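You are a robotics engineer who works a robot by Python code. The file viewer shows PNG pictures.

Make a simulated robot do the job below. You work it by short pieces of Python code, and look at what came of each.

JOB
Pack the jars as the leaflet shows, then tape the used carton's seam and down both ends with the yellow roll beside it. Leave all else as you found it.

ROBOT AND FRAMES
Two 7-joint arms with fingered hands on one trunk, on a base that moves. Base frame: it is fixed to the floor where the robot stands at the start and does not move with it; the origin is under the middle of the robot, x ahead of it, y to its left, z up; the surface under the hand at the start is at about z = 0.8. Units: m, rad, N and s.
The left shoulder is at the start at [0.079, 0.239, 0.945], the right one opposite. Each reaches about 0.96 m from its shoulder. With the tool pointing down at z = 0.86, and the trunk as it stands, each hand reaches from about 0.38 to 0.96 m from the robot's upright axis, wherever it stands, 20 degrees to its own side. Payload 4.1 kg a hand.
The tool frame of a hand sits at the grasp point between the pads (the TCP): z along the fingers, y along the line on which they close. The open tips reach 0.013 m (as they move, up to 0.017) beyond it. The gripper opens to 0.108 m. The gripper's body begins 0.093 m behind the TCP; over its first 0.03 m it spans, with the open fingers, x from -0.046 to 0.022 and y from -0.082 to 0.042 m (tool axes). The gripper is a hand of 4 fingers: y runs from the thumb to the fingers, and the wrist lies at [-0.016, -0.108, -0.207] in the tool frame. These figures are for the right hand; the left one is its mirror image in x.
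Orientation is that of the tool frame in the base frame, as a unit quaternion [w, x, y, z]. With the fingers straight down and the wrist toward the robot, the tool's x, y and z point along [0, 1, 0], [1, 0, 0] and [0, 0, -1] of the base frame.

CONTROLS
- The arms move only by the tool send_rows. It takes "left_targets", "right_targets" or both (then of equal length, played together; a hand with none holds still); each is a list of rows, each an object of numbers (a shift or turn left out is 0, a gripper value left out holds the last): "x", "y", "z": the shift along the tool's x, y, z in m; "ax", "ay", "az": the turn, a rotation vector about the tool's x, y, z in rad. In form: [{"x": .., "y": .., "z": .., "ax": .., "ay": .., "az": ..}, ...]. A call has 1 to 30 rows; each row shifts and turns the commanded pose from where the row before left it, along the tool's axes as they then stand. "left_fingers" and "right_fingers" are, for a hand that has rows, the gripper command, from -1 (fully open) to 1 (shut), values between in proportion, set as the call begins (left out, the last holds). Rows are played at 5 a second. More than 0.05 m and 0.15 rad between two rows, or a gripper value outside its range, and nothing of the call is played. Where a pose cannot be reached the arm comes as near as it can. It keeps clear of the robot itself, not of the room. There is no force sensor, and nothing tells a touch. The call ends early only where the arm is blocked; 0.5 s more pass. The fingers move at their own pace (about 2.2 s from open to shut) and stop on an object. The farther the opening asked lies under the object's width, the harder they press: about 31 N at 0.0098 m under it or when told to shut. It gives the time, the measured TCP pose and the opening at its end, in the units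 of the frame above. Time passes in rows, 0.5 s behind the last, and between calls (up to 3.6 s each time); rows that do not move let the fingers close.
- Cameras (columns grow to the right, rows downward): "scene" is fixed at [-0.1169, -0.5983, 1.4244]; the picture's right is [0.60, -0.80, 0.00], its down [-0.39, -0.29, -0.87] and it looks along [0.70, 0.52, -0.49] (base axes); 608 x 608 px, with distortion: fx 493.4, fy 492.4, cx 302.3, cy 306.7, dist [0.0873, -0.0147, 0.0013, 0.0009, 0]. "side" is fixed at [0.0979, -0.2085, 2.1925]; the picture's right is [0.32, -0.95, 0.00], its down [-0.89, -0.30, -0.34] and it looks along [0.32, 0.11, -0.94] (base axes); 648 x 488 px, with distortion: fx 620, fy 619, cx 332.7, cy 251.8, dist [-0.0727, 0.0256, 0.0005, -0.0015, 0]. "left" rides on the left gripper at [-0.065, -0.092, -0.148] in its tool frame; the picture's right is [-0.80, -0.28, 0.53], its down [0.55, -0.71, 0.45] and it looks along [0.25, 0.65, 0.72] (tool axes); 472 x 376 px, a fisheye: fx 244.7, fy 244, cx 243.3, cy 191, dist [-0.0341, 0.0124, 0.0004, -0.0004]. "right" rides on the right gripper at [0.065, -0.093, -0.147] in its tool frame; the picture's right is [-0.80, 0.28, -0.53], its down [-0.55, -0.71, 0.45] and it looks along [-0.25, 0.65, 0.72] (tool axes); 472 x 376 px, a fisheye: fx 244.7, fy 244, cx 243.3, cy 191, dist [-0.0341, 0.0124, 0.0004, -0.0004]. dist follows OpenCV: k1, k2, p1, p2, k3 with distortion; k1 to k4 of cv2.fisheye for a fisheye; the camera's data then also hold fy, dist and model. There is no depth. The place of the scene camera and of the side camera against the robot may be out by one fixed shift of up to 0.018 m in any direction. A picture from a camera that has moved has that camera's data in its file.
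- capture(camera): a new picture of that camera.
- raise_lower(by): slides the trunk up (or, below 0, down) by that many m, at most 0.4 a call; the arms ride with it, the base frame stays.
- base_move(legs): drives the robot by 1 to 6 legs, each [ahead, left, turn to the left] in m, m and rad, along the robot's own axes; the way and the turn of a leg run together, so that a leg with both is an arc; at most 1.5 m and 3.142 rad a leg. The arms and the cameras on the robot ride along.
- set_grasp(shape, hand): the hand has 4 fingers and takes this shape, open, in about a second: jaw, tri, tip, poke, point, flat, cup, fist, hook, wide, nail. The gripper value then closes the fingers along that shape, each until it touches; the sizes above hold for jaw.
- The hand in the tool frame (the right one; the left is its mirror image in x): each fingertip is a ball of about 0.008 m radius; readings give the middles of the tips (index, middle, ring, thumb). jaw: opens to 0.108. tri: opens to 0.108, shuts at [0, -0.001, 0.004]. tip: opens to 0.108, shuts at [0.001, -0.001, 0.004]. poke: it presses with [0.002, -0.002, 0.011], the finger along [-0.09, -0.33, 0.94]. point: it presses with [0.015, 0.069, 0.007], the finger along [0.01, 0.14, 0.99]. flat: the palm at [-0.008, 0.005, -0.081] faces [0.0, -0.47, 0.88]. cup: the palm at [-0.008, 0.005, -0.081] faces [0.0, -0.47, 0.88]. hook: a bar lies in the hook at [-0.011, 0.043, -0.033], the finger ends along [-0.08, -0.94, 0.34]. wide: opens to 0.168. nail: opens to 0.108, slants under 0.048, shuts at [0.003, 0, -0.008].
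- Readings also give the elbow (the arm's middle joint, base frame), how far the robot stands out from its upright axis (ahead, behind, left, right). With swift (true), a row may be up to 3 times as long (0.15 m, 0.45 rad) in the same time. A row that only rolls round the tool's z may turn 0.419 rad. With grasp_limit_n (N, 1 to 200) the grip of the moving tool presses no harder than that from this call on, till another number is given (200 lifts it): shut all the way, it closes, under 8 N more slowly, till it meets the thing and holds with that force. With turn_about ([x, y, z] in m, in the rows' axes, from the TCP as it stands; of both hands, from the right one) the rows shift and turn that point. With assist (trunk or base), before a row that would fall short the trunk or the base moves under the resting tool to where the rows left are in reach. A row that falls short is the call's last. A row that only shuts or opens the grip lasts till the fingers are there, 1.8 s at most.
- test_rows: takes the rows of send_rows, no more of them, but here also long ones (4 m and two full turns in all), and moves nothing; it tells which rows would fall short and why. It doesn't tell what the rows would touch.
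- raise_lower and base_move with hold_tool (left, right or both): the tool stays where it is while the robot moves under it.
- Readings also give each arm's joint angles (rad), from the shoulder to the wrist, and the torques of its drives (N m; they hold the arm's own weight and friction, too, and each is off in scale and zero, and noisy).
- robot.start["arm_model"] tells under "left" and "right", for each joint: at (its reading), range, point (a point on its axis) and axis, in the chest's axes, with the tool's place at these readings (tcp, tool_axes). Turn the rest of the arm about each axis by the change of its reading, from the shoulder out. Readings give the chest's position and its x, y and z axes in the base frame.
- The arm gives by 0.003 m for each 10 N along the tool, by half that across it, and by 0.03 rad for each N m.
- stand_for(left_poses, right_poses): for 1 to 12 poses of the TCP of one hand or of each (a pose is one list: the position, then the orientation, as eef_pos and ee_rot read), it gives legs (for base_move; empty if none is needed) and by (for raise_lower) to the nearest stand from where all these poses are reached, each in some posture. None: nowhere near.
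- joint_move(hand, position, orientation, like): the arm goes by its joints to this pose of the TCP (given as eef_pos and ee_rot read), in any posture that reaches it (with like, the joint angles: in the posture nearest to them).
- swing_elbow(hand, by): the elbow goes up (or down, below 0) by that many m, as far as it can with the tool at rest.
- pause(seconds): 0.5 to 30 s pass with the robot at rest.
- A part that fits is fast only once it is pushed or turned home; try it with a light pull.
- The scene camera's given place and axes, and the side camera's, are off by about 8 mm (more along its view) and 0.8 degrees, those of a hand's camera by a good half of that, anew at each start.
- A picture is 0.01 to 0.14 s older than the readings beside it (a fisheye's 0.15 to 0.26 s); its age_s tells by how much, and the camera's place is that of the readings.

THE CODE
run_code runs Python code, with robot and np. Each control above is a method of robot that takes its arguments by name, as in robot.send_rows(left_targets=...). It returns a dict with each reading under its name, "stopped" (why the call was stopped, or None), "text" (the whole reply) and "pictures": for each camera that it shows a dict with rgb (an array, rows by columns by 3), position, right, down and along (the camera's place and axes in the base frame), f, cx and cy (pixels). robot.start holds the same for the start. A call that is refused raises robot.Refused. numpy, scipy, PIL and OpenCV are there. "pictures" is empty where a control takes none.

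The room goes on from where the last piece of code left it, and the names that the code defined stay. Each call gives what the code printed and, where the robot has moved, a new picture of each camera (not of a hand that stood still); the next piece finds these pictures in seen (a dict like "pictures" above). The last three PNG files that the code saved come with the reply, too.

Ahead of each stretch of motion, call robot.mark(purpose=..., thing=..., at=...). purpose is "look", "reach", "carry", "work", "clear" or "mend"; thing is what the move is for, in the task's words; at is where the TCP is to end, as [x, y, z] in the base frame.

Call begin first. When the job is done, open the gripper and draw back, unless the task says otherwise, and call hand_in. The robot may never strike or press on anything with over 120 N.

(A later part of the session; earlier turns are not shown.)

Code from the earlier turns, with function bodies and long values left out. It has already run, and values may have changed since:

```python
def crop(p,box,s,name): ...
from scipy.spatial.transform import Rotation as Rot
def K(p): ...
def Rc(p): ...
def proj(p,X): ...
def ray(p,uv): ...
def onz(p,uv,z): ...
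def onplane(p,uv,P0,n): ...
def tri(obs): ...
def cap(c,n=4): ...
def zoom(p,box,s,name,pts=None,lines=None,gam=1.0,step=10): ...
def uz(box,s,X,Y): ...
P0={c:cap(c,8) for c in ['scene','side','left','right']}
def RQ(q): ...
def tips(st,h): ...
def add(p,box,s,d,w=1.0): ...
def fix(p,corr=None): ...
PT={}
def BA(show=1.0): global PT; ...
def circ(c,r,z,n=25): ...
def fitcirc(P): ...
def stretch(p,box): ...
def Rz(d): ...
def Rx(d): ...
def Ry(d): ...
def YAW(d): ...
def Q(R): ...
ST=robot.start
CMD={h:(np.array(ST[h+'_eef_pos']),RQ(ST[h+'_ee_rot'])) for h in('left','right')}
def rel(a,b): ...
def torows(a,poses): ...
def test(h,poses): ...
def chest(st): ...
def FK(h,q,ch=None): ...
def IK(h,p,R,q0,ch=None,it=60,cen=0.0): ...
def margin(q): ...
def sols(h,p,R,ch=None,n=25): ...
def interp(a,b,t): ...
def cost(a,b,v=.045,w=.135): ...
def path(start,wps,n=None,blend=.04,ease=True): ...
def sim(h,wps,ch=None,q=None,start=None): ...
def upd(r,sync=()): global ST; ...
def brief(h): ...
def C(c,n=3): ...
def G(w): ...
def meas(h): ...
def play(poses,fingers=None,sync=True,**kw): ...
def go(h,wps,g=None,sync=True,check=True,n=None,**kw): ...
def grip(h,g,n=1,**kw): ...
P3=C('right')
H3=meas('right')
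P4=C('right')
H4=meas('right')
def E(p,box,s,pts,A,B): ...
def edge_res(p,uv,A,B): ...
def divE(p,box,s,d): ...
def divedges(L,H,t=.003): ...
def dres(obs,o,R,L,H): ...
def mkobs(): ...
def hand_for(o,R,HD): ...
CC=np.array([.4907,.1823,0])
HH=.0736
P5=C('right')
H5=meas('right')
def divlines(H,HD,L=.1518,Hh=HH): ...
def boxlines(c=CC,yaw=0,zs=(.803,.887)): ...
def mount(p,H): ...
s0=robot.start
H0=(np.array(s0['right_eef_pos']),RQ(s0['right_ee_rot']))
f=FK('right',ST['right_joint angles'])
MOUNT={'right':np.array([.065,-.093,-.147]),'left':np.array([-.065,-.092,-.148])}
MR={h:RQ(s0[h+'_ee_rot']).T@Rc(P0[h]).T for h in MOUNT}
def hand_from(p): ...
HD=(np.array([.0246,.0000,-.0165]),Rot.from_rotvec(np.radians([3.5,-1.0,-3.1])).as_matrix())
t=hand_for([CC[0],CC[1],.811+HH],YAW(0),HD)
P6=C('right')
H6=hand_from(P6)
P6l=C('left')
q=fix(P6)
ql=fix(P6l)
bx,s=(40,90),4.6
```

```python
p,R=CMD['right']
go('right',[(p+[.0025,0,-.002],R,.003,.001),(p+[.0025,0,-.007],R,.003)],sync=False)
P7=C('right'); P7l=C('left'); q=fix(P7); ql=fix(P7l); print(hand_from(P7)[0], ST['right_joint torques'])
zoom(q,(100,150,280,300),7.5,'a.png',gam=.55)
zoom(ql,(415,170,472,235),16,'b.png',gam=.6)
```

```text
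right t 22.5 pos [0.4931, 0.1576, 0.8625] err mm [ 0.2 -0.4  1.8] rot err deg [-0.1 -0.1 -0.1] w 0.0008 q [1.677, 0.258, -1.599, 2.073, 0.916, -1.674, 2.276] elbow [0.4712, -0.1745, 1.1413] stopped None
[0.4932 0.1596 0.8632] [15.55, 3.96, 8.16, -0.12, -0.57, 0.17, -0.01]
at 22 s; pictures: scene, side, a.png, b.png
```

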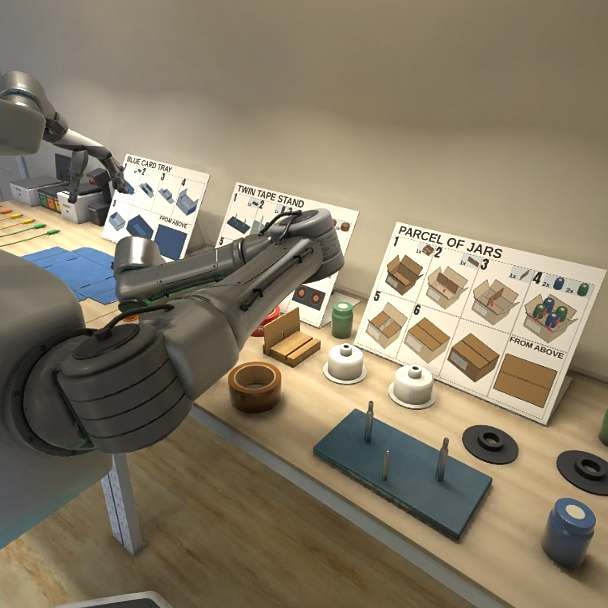

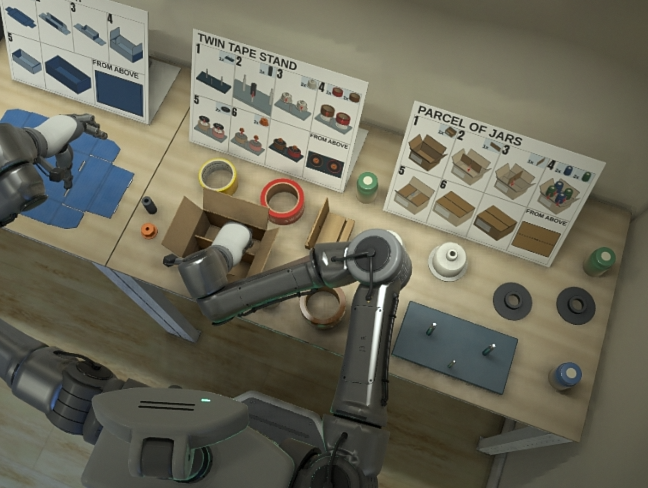

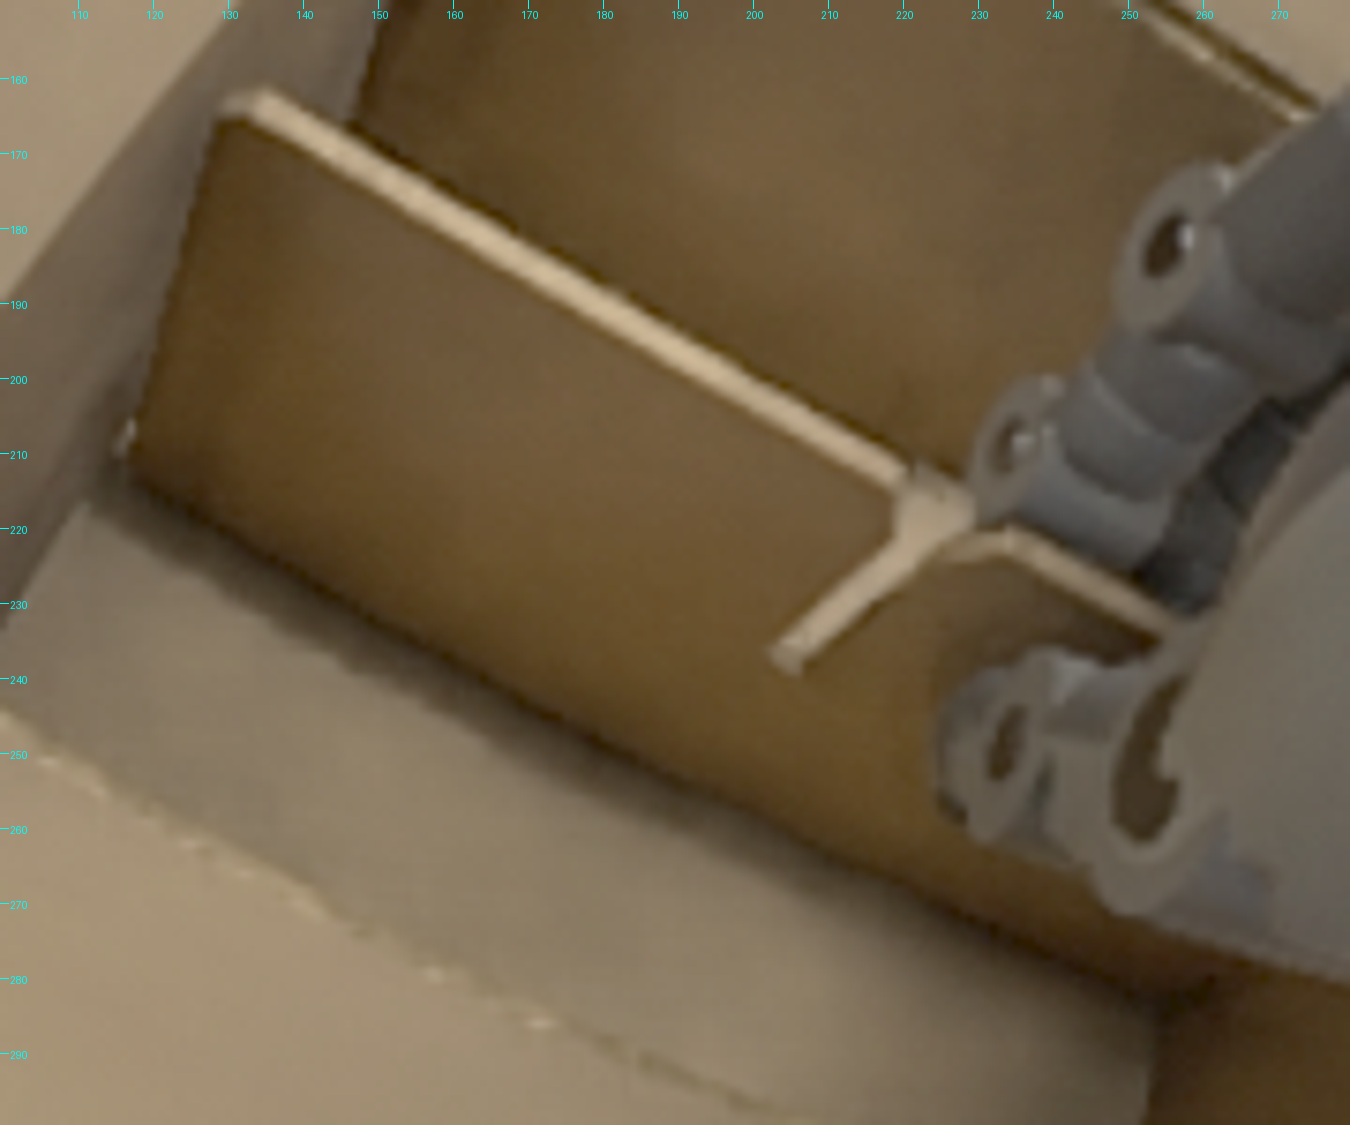

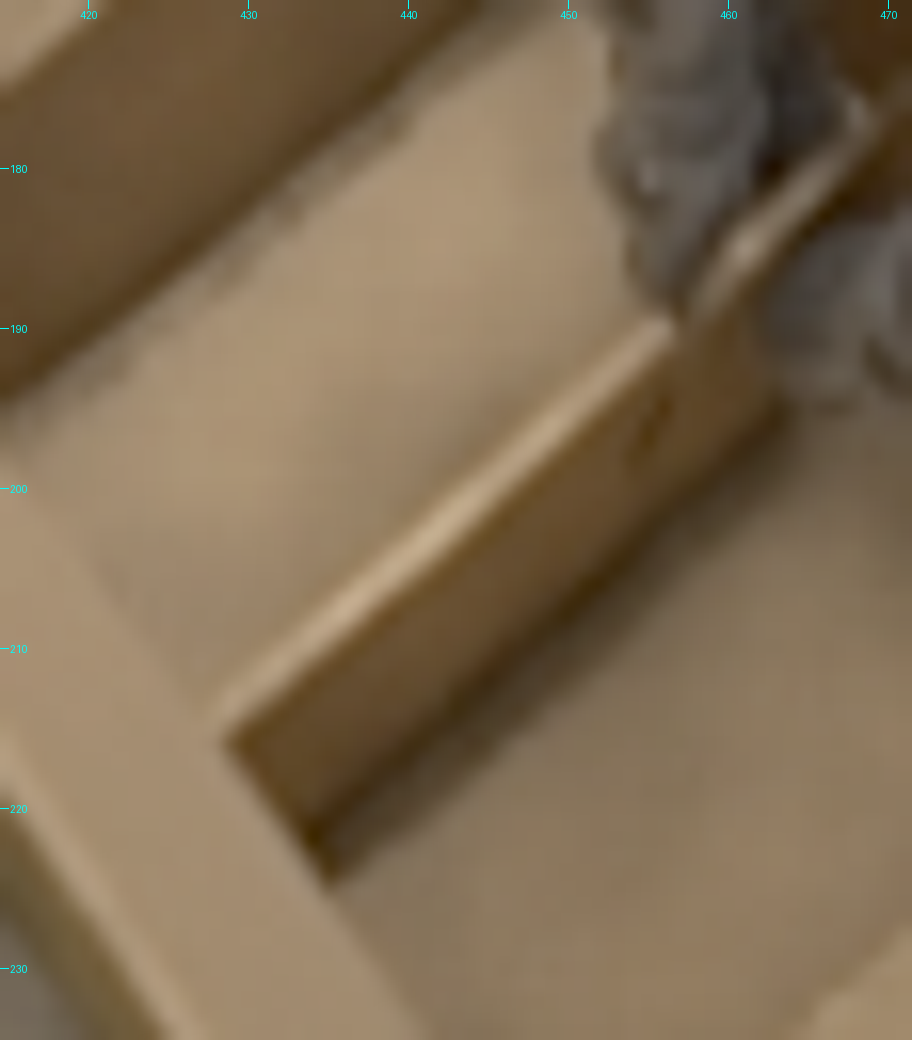

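```python
robot.mark(purpose='clear',thing='long divider',at=[.493,.158,.98])
p,R=CMD['right']
play({'right':[(p+[0,0,.001],R),(p+[0,0,.002],R),(p+[0,0,.002],R),(p+[0,0,.002],R)]},{'right':G(.022)},sync=False)
print(ST['right_fingertips'])
P8=C('right'); P8l=C('left'); q=fix(P8); ql=fix(P8l)
zoom(q,(100,150,280,300),7.5,'a.png',gam=.55)
zoom(ql,(415,170,472,235),16,'b.png',gam=.6)
```

```text
right t 23.8 pos [0.4931, 0.1574, 0.8633] err mm [ 0.2 -0.6  0.6] rot err deg [-0.1  0.   0.1] w 0.0224 q [1.676, 0.258, -1.599, 2.075, 0.916, -1.674, 2.274] elbow [0.4702, -0.1763, 1.1417] stopped None
[[0.0096, 0.0179, 0.0045], [-0.0085, 0.0181, 0.0039], [-0.0271, -0.0069, -0.0624], [-0.0013, -0.0195, 0.0025]]
at 24 s; pictures: scene, right, side, a.png, b.png
```

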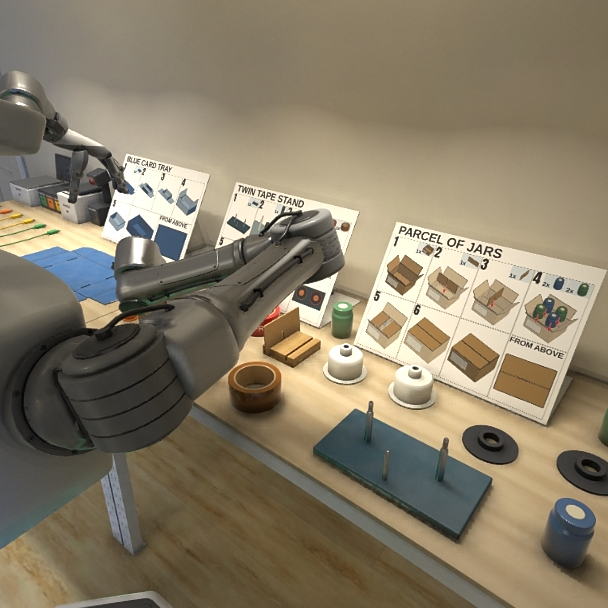

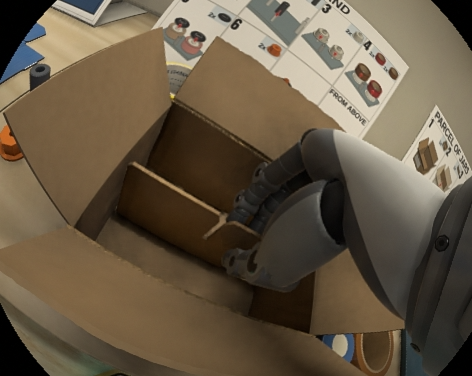

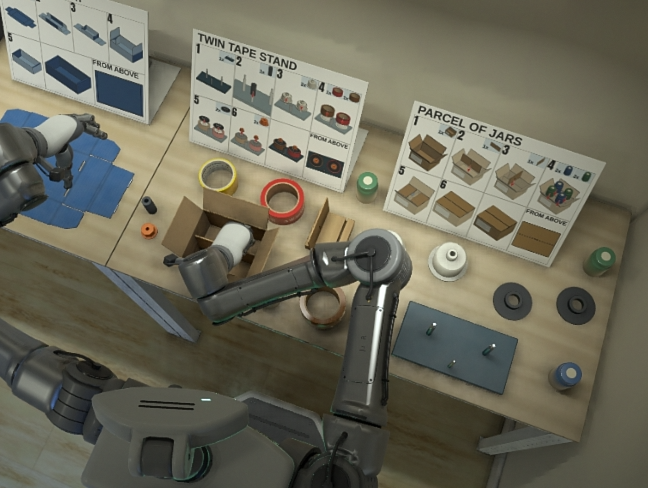

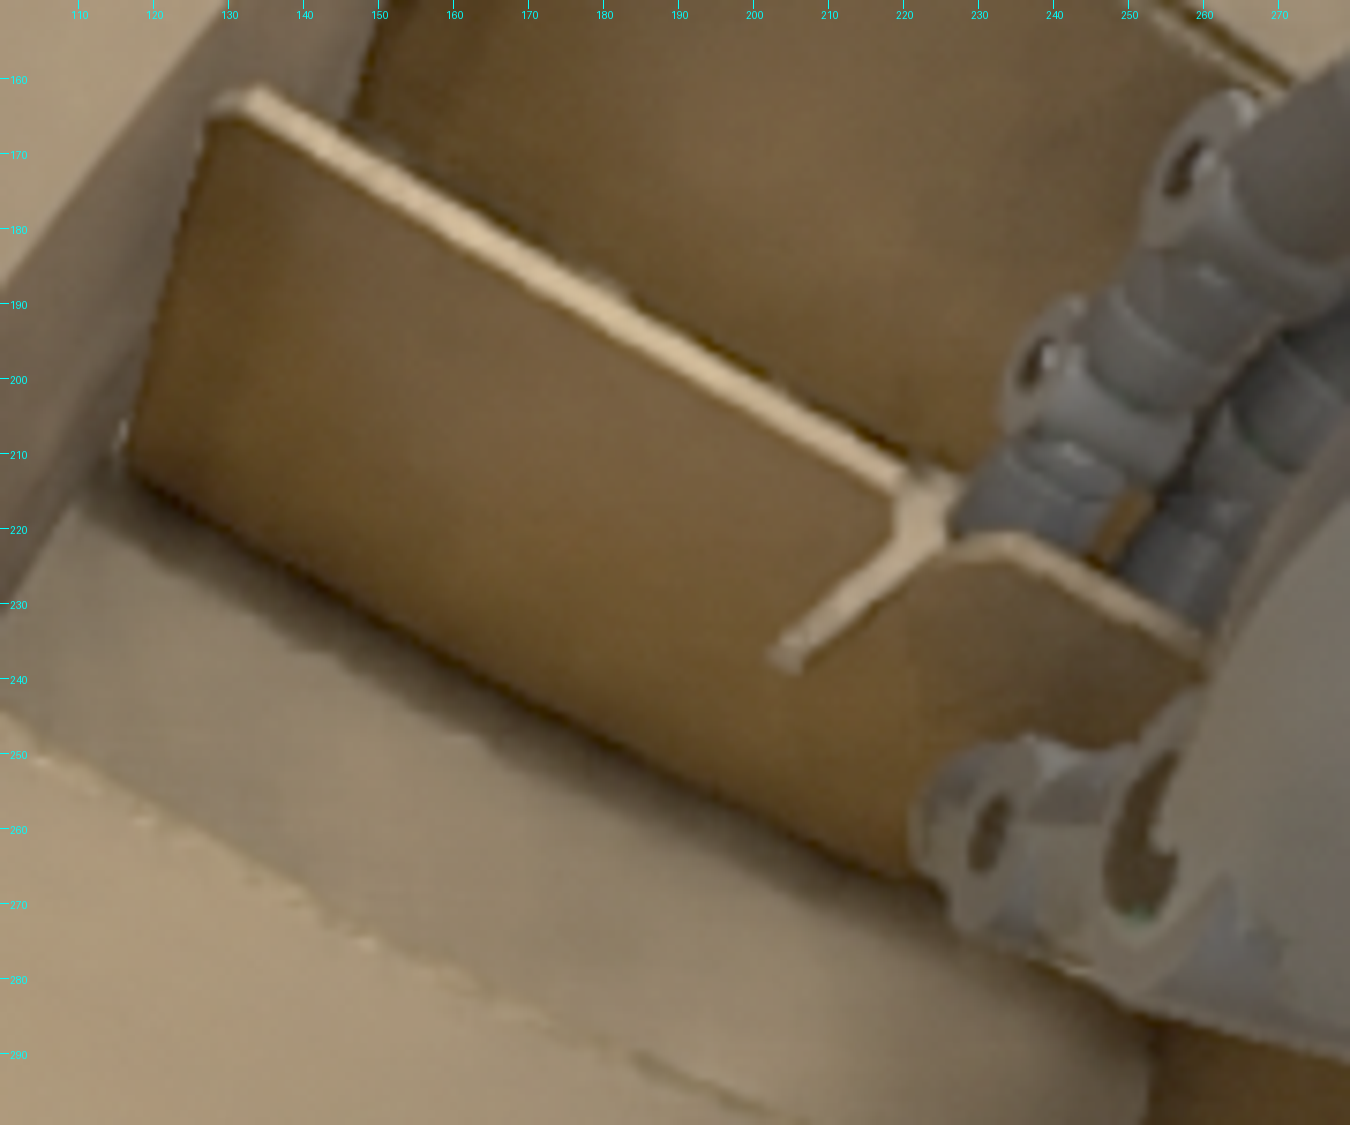

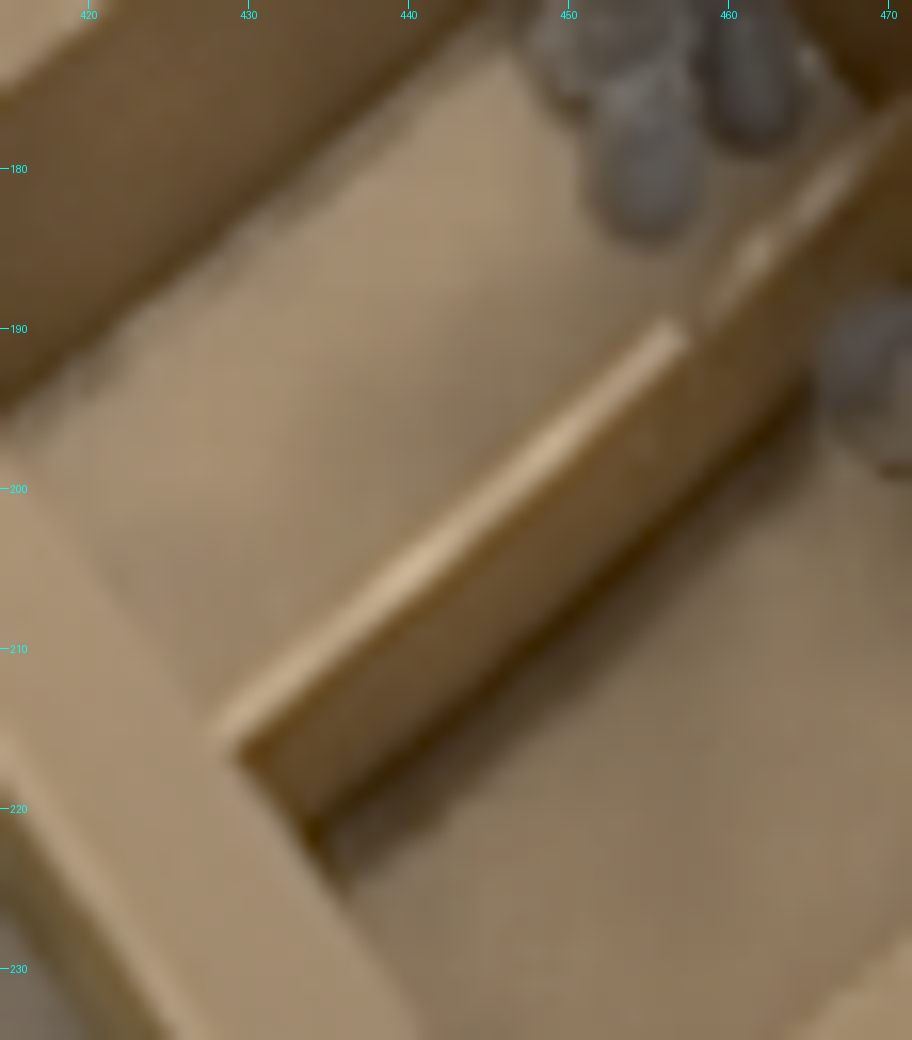

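```python
Pc=C('scene'); 
pts=np.array([PT[n] for n in('StF','StN','SbN','rFL','rNL','g1')])
zoom(fix(Pc),(250,290,360,375),10,'a.png',pts=pts,gam=.8)
yS=np.degrees(np.arctan2(*(PT['StF']-PT['StN'])[[1,0]])); cS=(PT['StF']+PT['StN'])/2; print(yS,cS)
RS=YAW(90+yS); pS=cS.copy(); pS[2]=.868
p,R=meas('right')
robot.mark(purpose='reach',thing='short divider',at=[float(v) for v in pS])
go('right',[(p+[0,0,.035],R,.015,.005),(p+[0,0,.15],R,.045,.05),(pS+[0,0,.15],RS,.045,.06),(pS+[0,0,.04],RS,.035)],G(.026))
P9=C('right')
zoom(fix(P9),(100,130,340,376),5,'b.png',pts=pts,gam=.8)
```

```text
-1.337524118248557 [0.6217 0.0012 0.8786]
right t 28.1 pos [0.6205, 0.0019, 0.9072] err mm [-1.2  0.7 -0.8] rot err deg [ 0.   0.1 -0.3] w 0.0275 q [1.41, 0.792, -1.197, 1.784, 1.78, -0.983, -0.333] elbow [0.438, -0.395, 1.1172] stopped None
at 28 s; pictures: scene, right, side, a.png, b.png
```

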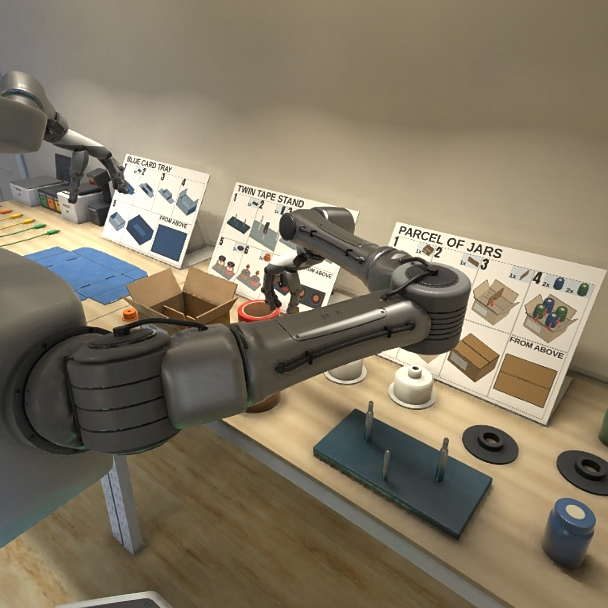

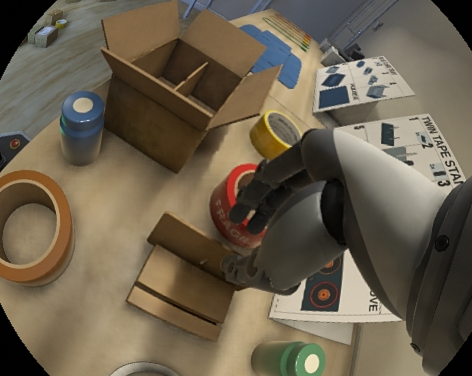

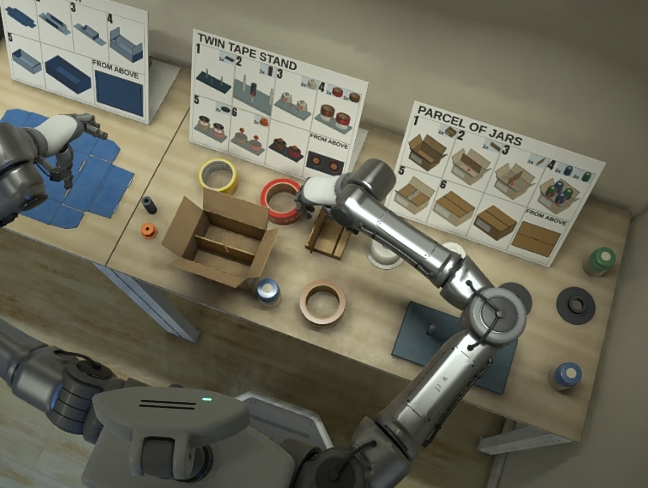

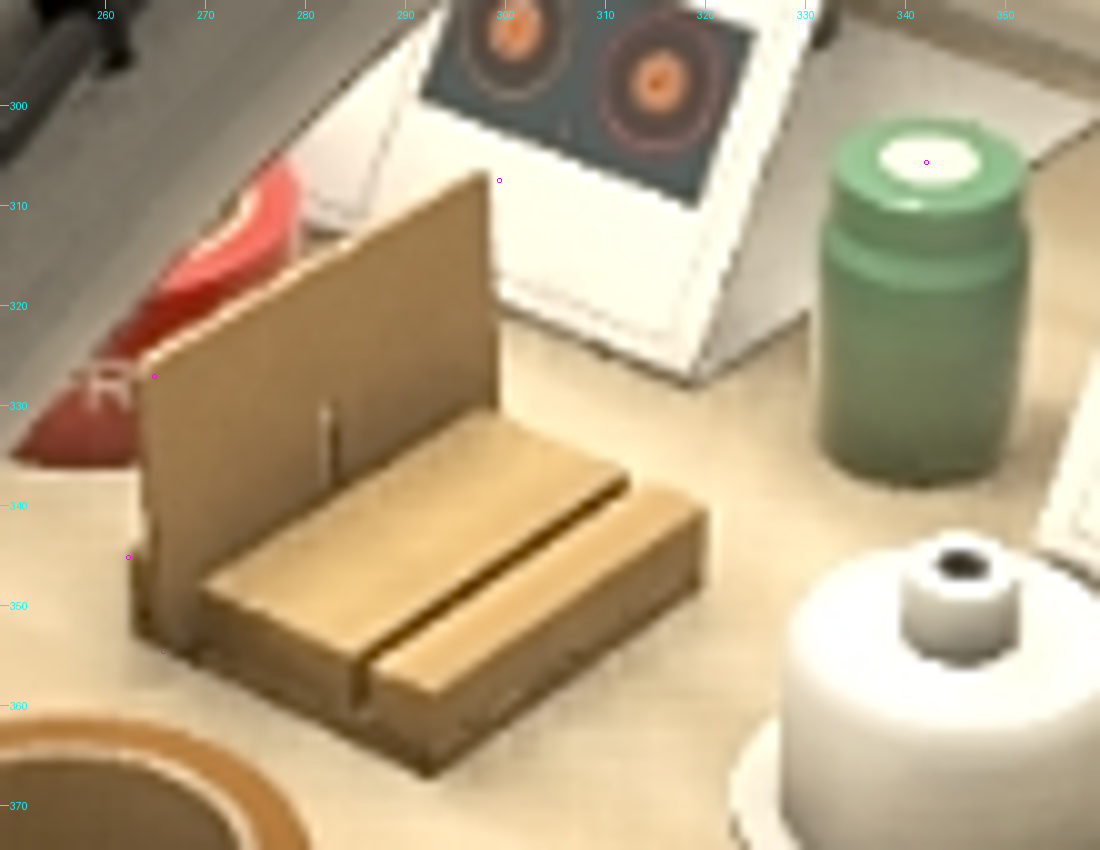

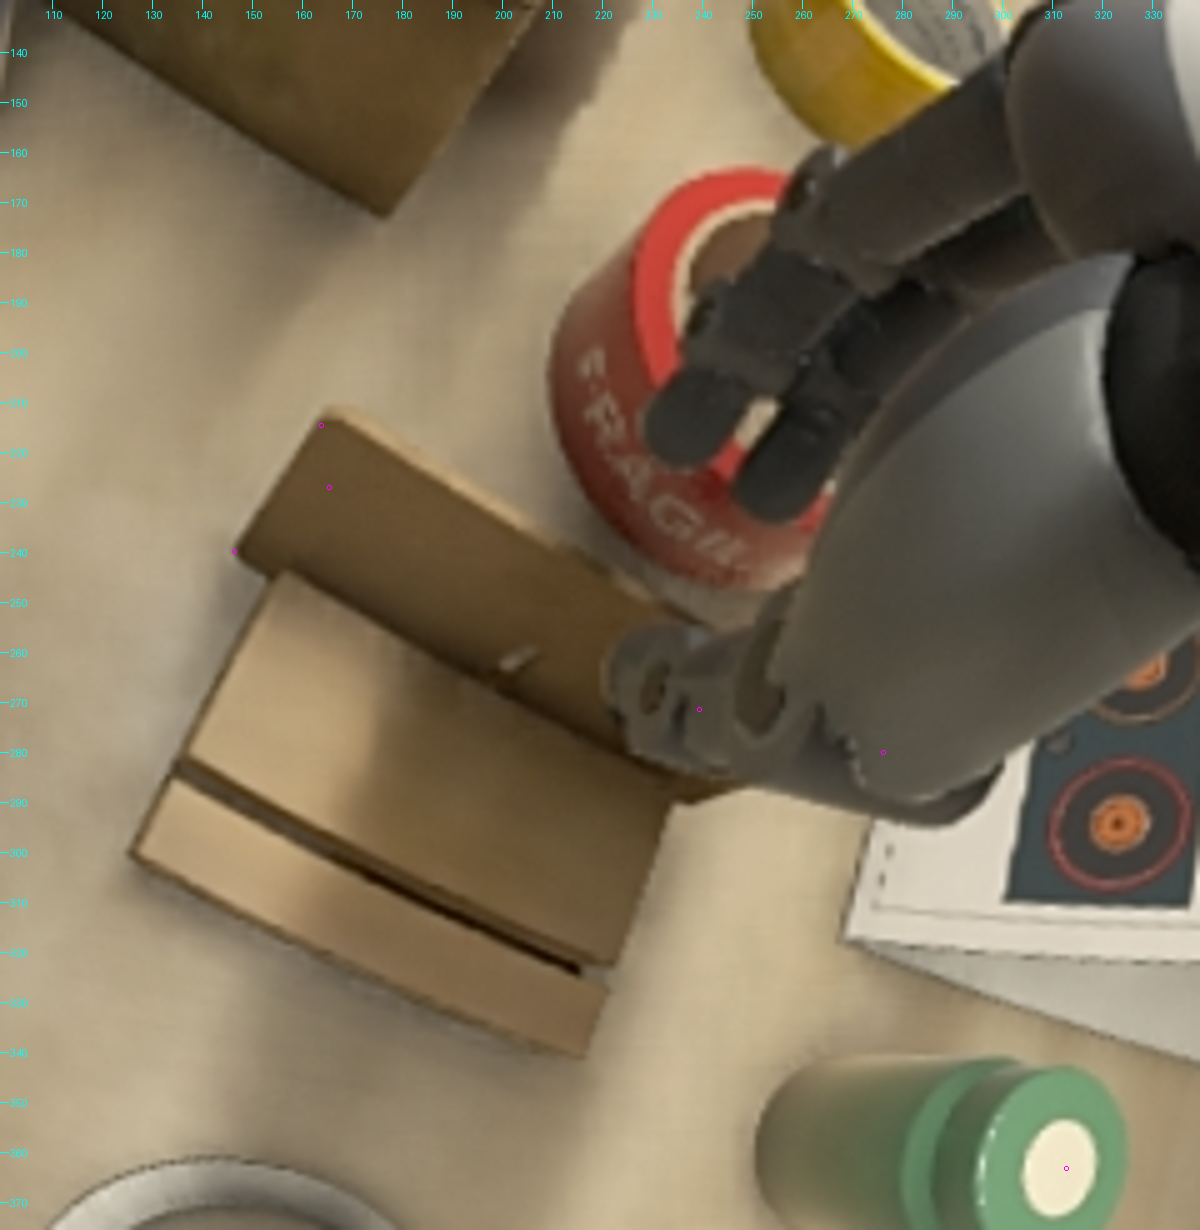

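```python
pS=cS-RS[:,0]*.027+[0,.0015,0]; pS[2]=.865
go('right',[(pS,RS,.015)])
grip('right',1,grasp_limit_n=12)
pA=np.array([CC[0]+.027,CC[1],.965])
robot.mark(purpose='carry',thing='short divider',at=[float(pA[0]),float(pA[1]),.863])
p,R=meas('right')
go('right',[(p+[0,0,.035],R,.015,.005),(p+[-.01,.02,.165],R,.045,.06),(pA+[0,0,.08],YAW(90),.045,.04),(pA,YAW(90),.03)])
P10=C('right'); H10=meas('right'); P10l=C('left'); P10s=C('side'); P10c=C('scene')
zoom(fix(P10),(90,110,310,350),5.5,'a.png',lines=boxlines(),gam=.7)
zoom(fix(P10l),(390,90,472,260),7,'b.png',gam=.8)
zoom(fix(P10c),(140,230,250,330),10,'c.png',gam=.8)
```

```text
right t 29.5 pos [0.6517, 0.0018, 0.8651] err mm [ 3.1 -0.2  0.1] rot err deg [ 0.1 -0.1  0.3] w 0.0275 q [1.358, 0.721, -1.204, 1.641, 1.777, -0.983, -0.459] elbow [0.4475, -0.3765, 1.0904] stopped None
right t 31.6 pos [0.6514, 0.002, 0.865] err mm [ 2.8 -0.   0. ] rot err deg [ 0.1 -0.1  0.3] w 0.0012 q [1.358, 0.721, -1.204, 1.642, 1.775, -0.979, -0.457] elbow [0.4475, -0.3765, 1.0904] stopped None
[[0.0102, 0.0044, 0.0043], [-0.0095, 0.0044, 0.0027], [-0.0267, -0.0067, -0.065], [0.0012, -0.0103, 0.0035]]
right t 34.7 pos [0.5179, 0.1812, 0.9649] err mm [ 0.2 -1.1 -0.1] rot err deg [-0.2 -0.1 -0.1] w 0.0009 q [1.649, 0.508, -1.271, 1.862, 1.614, -0.913, 0.147] elbow [0.4696, -0.2691, 1.1709] stopped None
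at 35 s; pictures: scene, right, side, a.png, b.png, c.png
```

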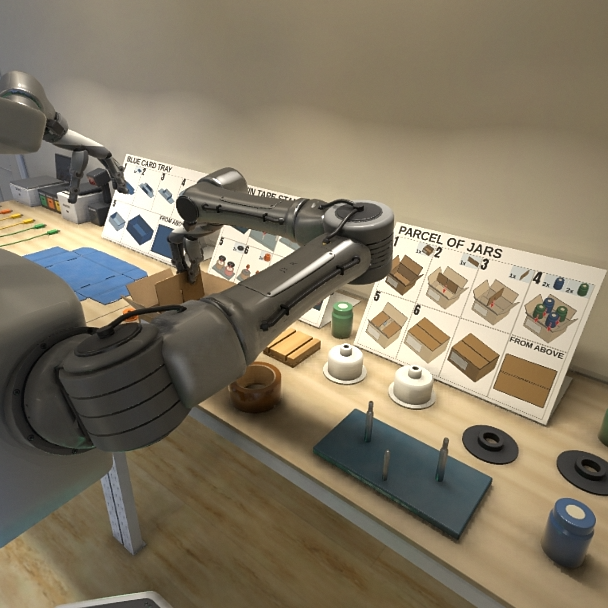

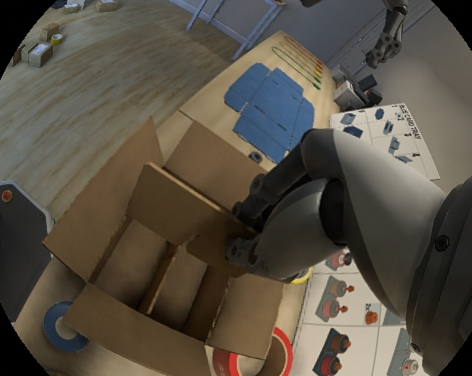

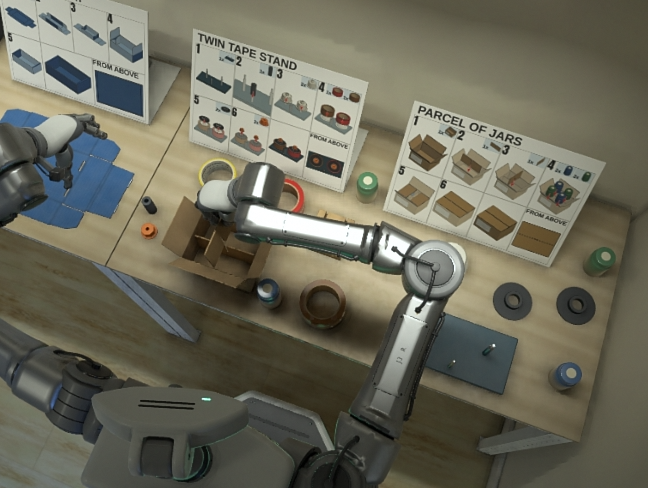

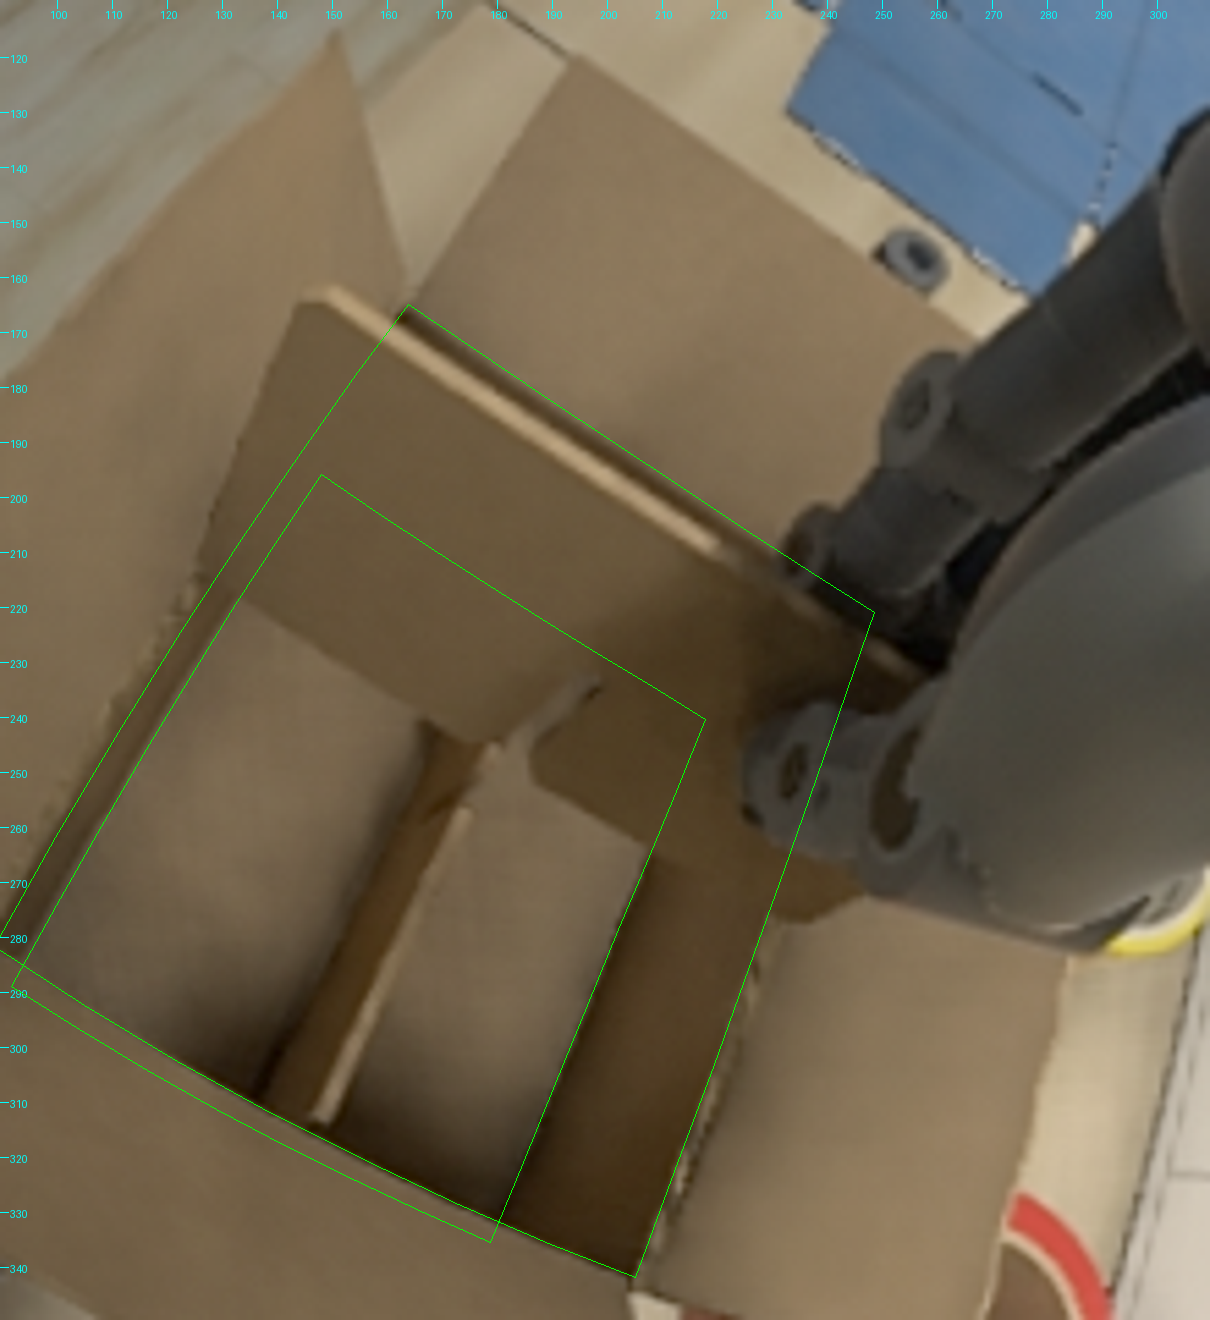

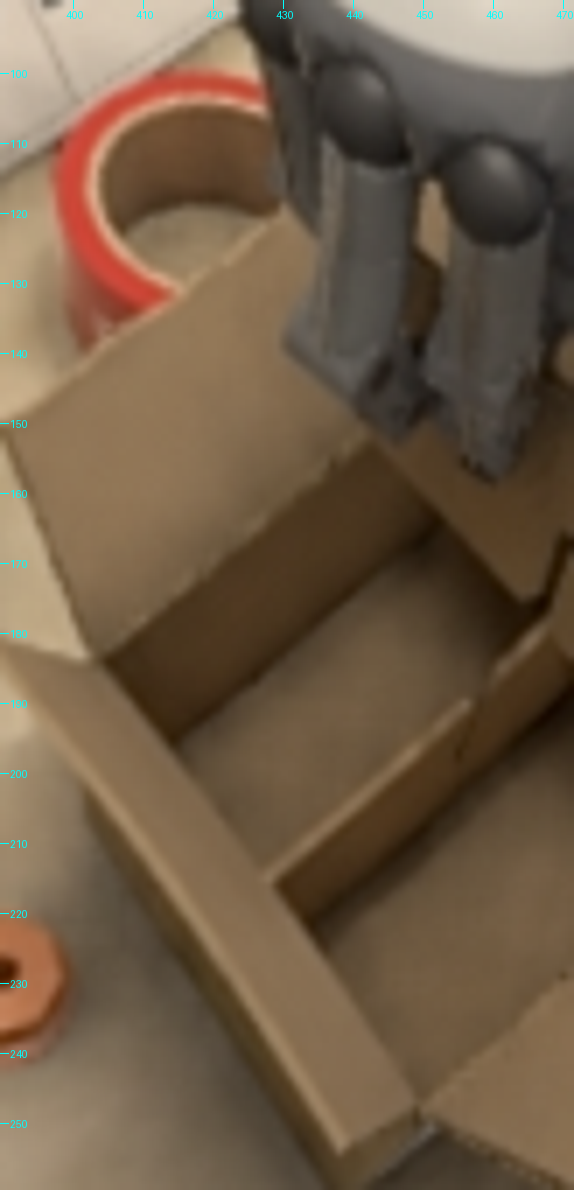

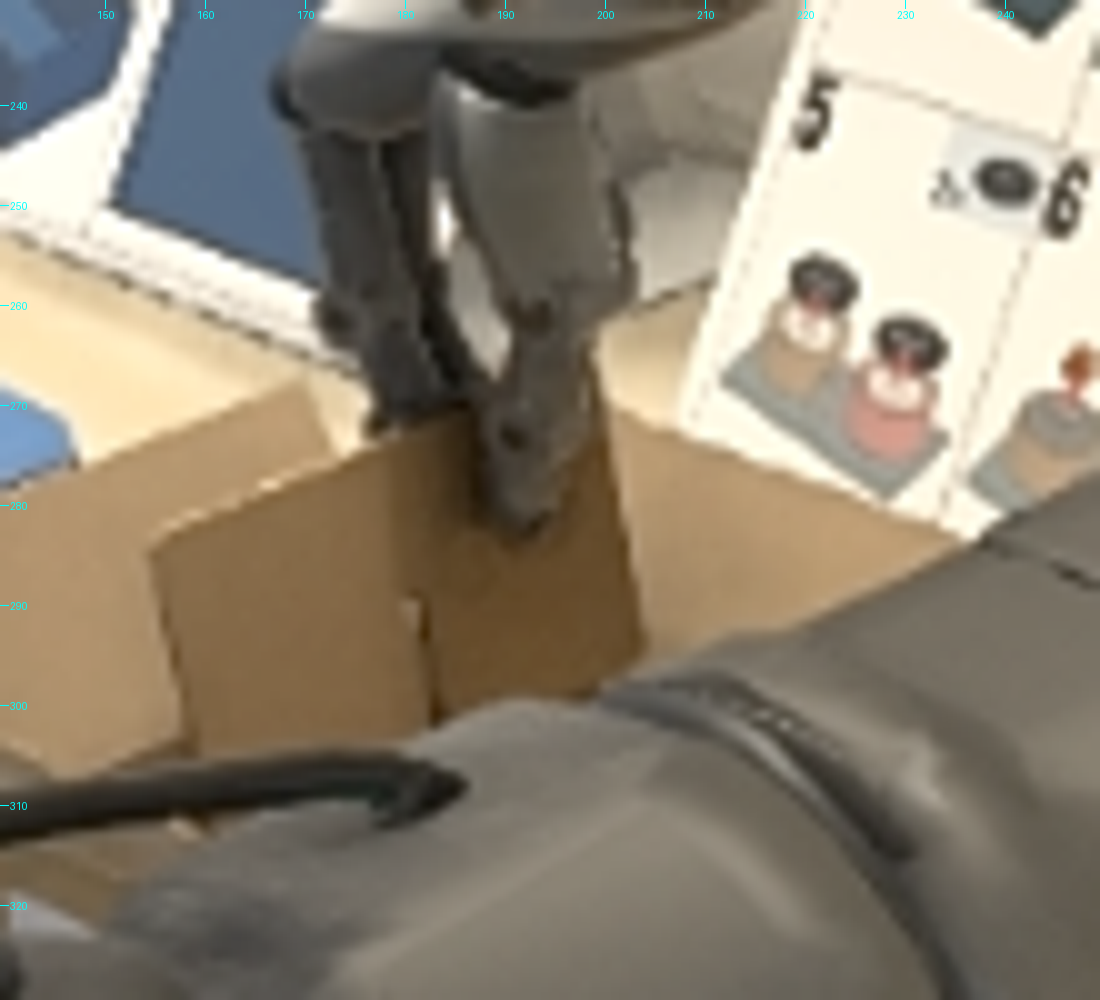

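```python
zoom(fix(P10),(110,150,260,290),9,'a.png',gam=.55)
zoom(fix(P10s),(175,195,275,285),12,'b.png',gam=.7)
zoom(fix(P10l),(420,135,472,220),14,'c.png',gam=.65)
```

```text
at 35 s; pictures: a.png, b.png, c.png
```

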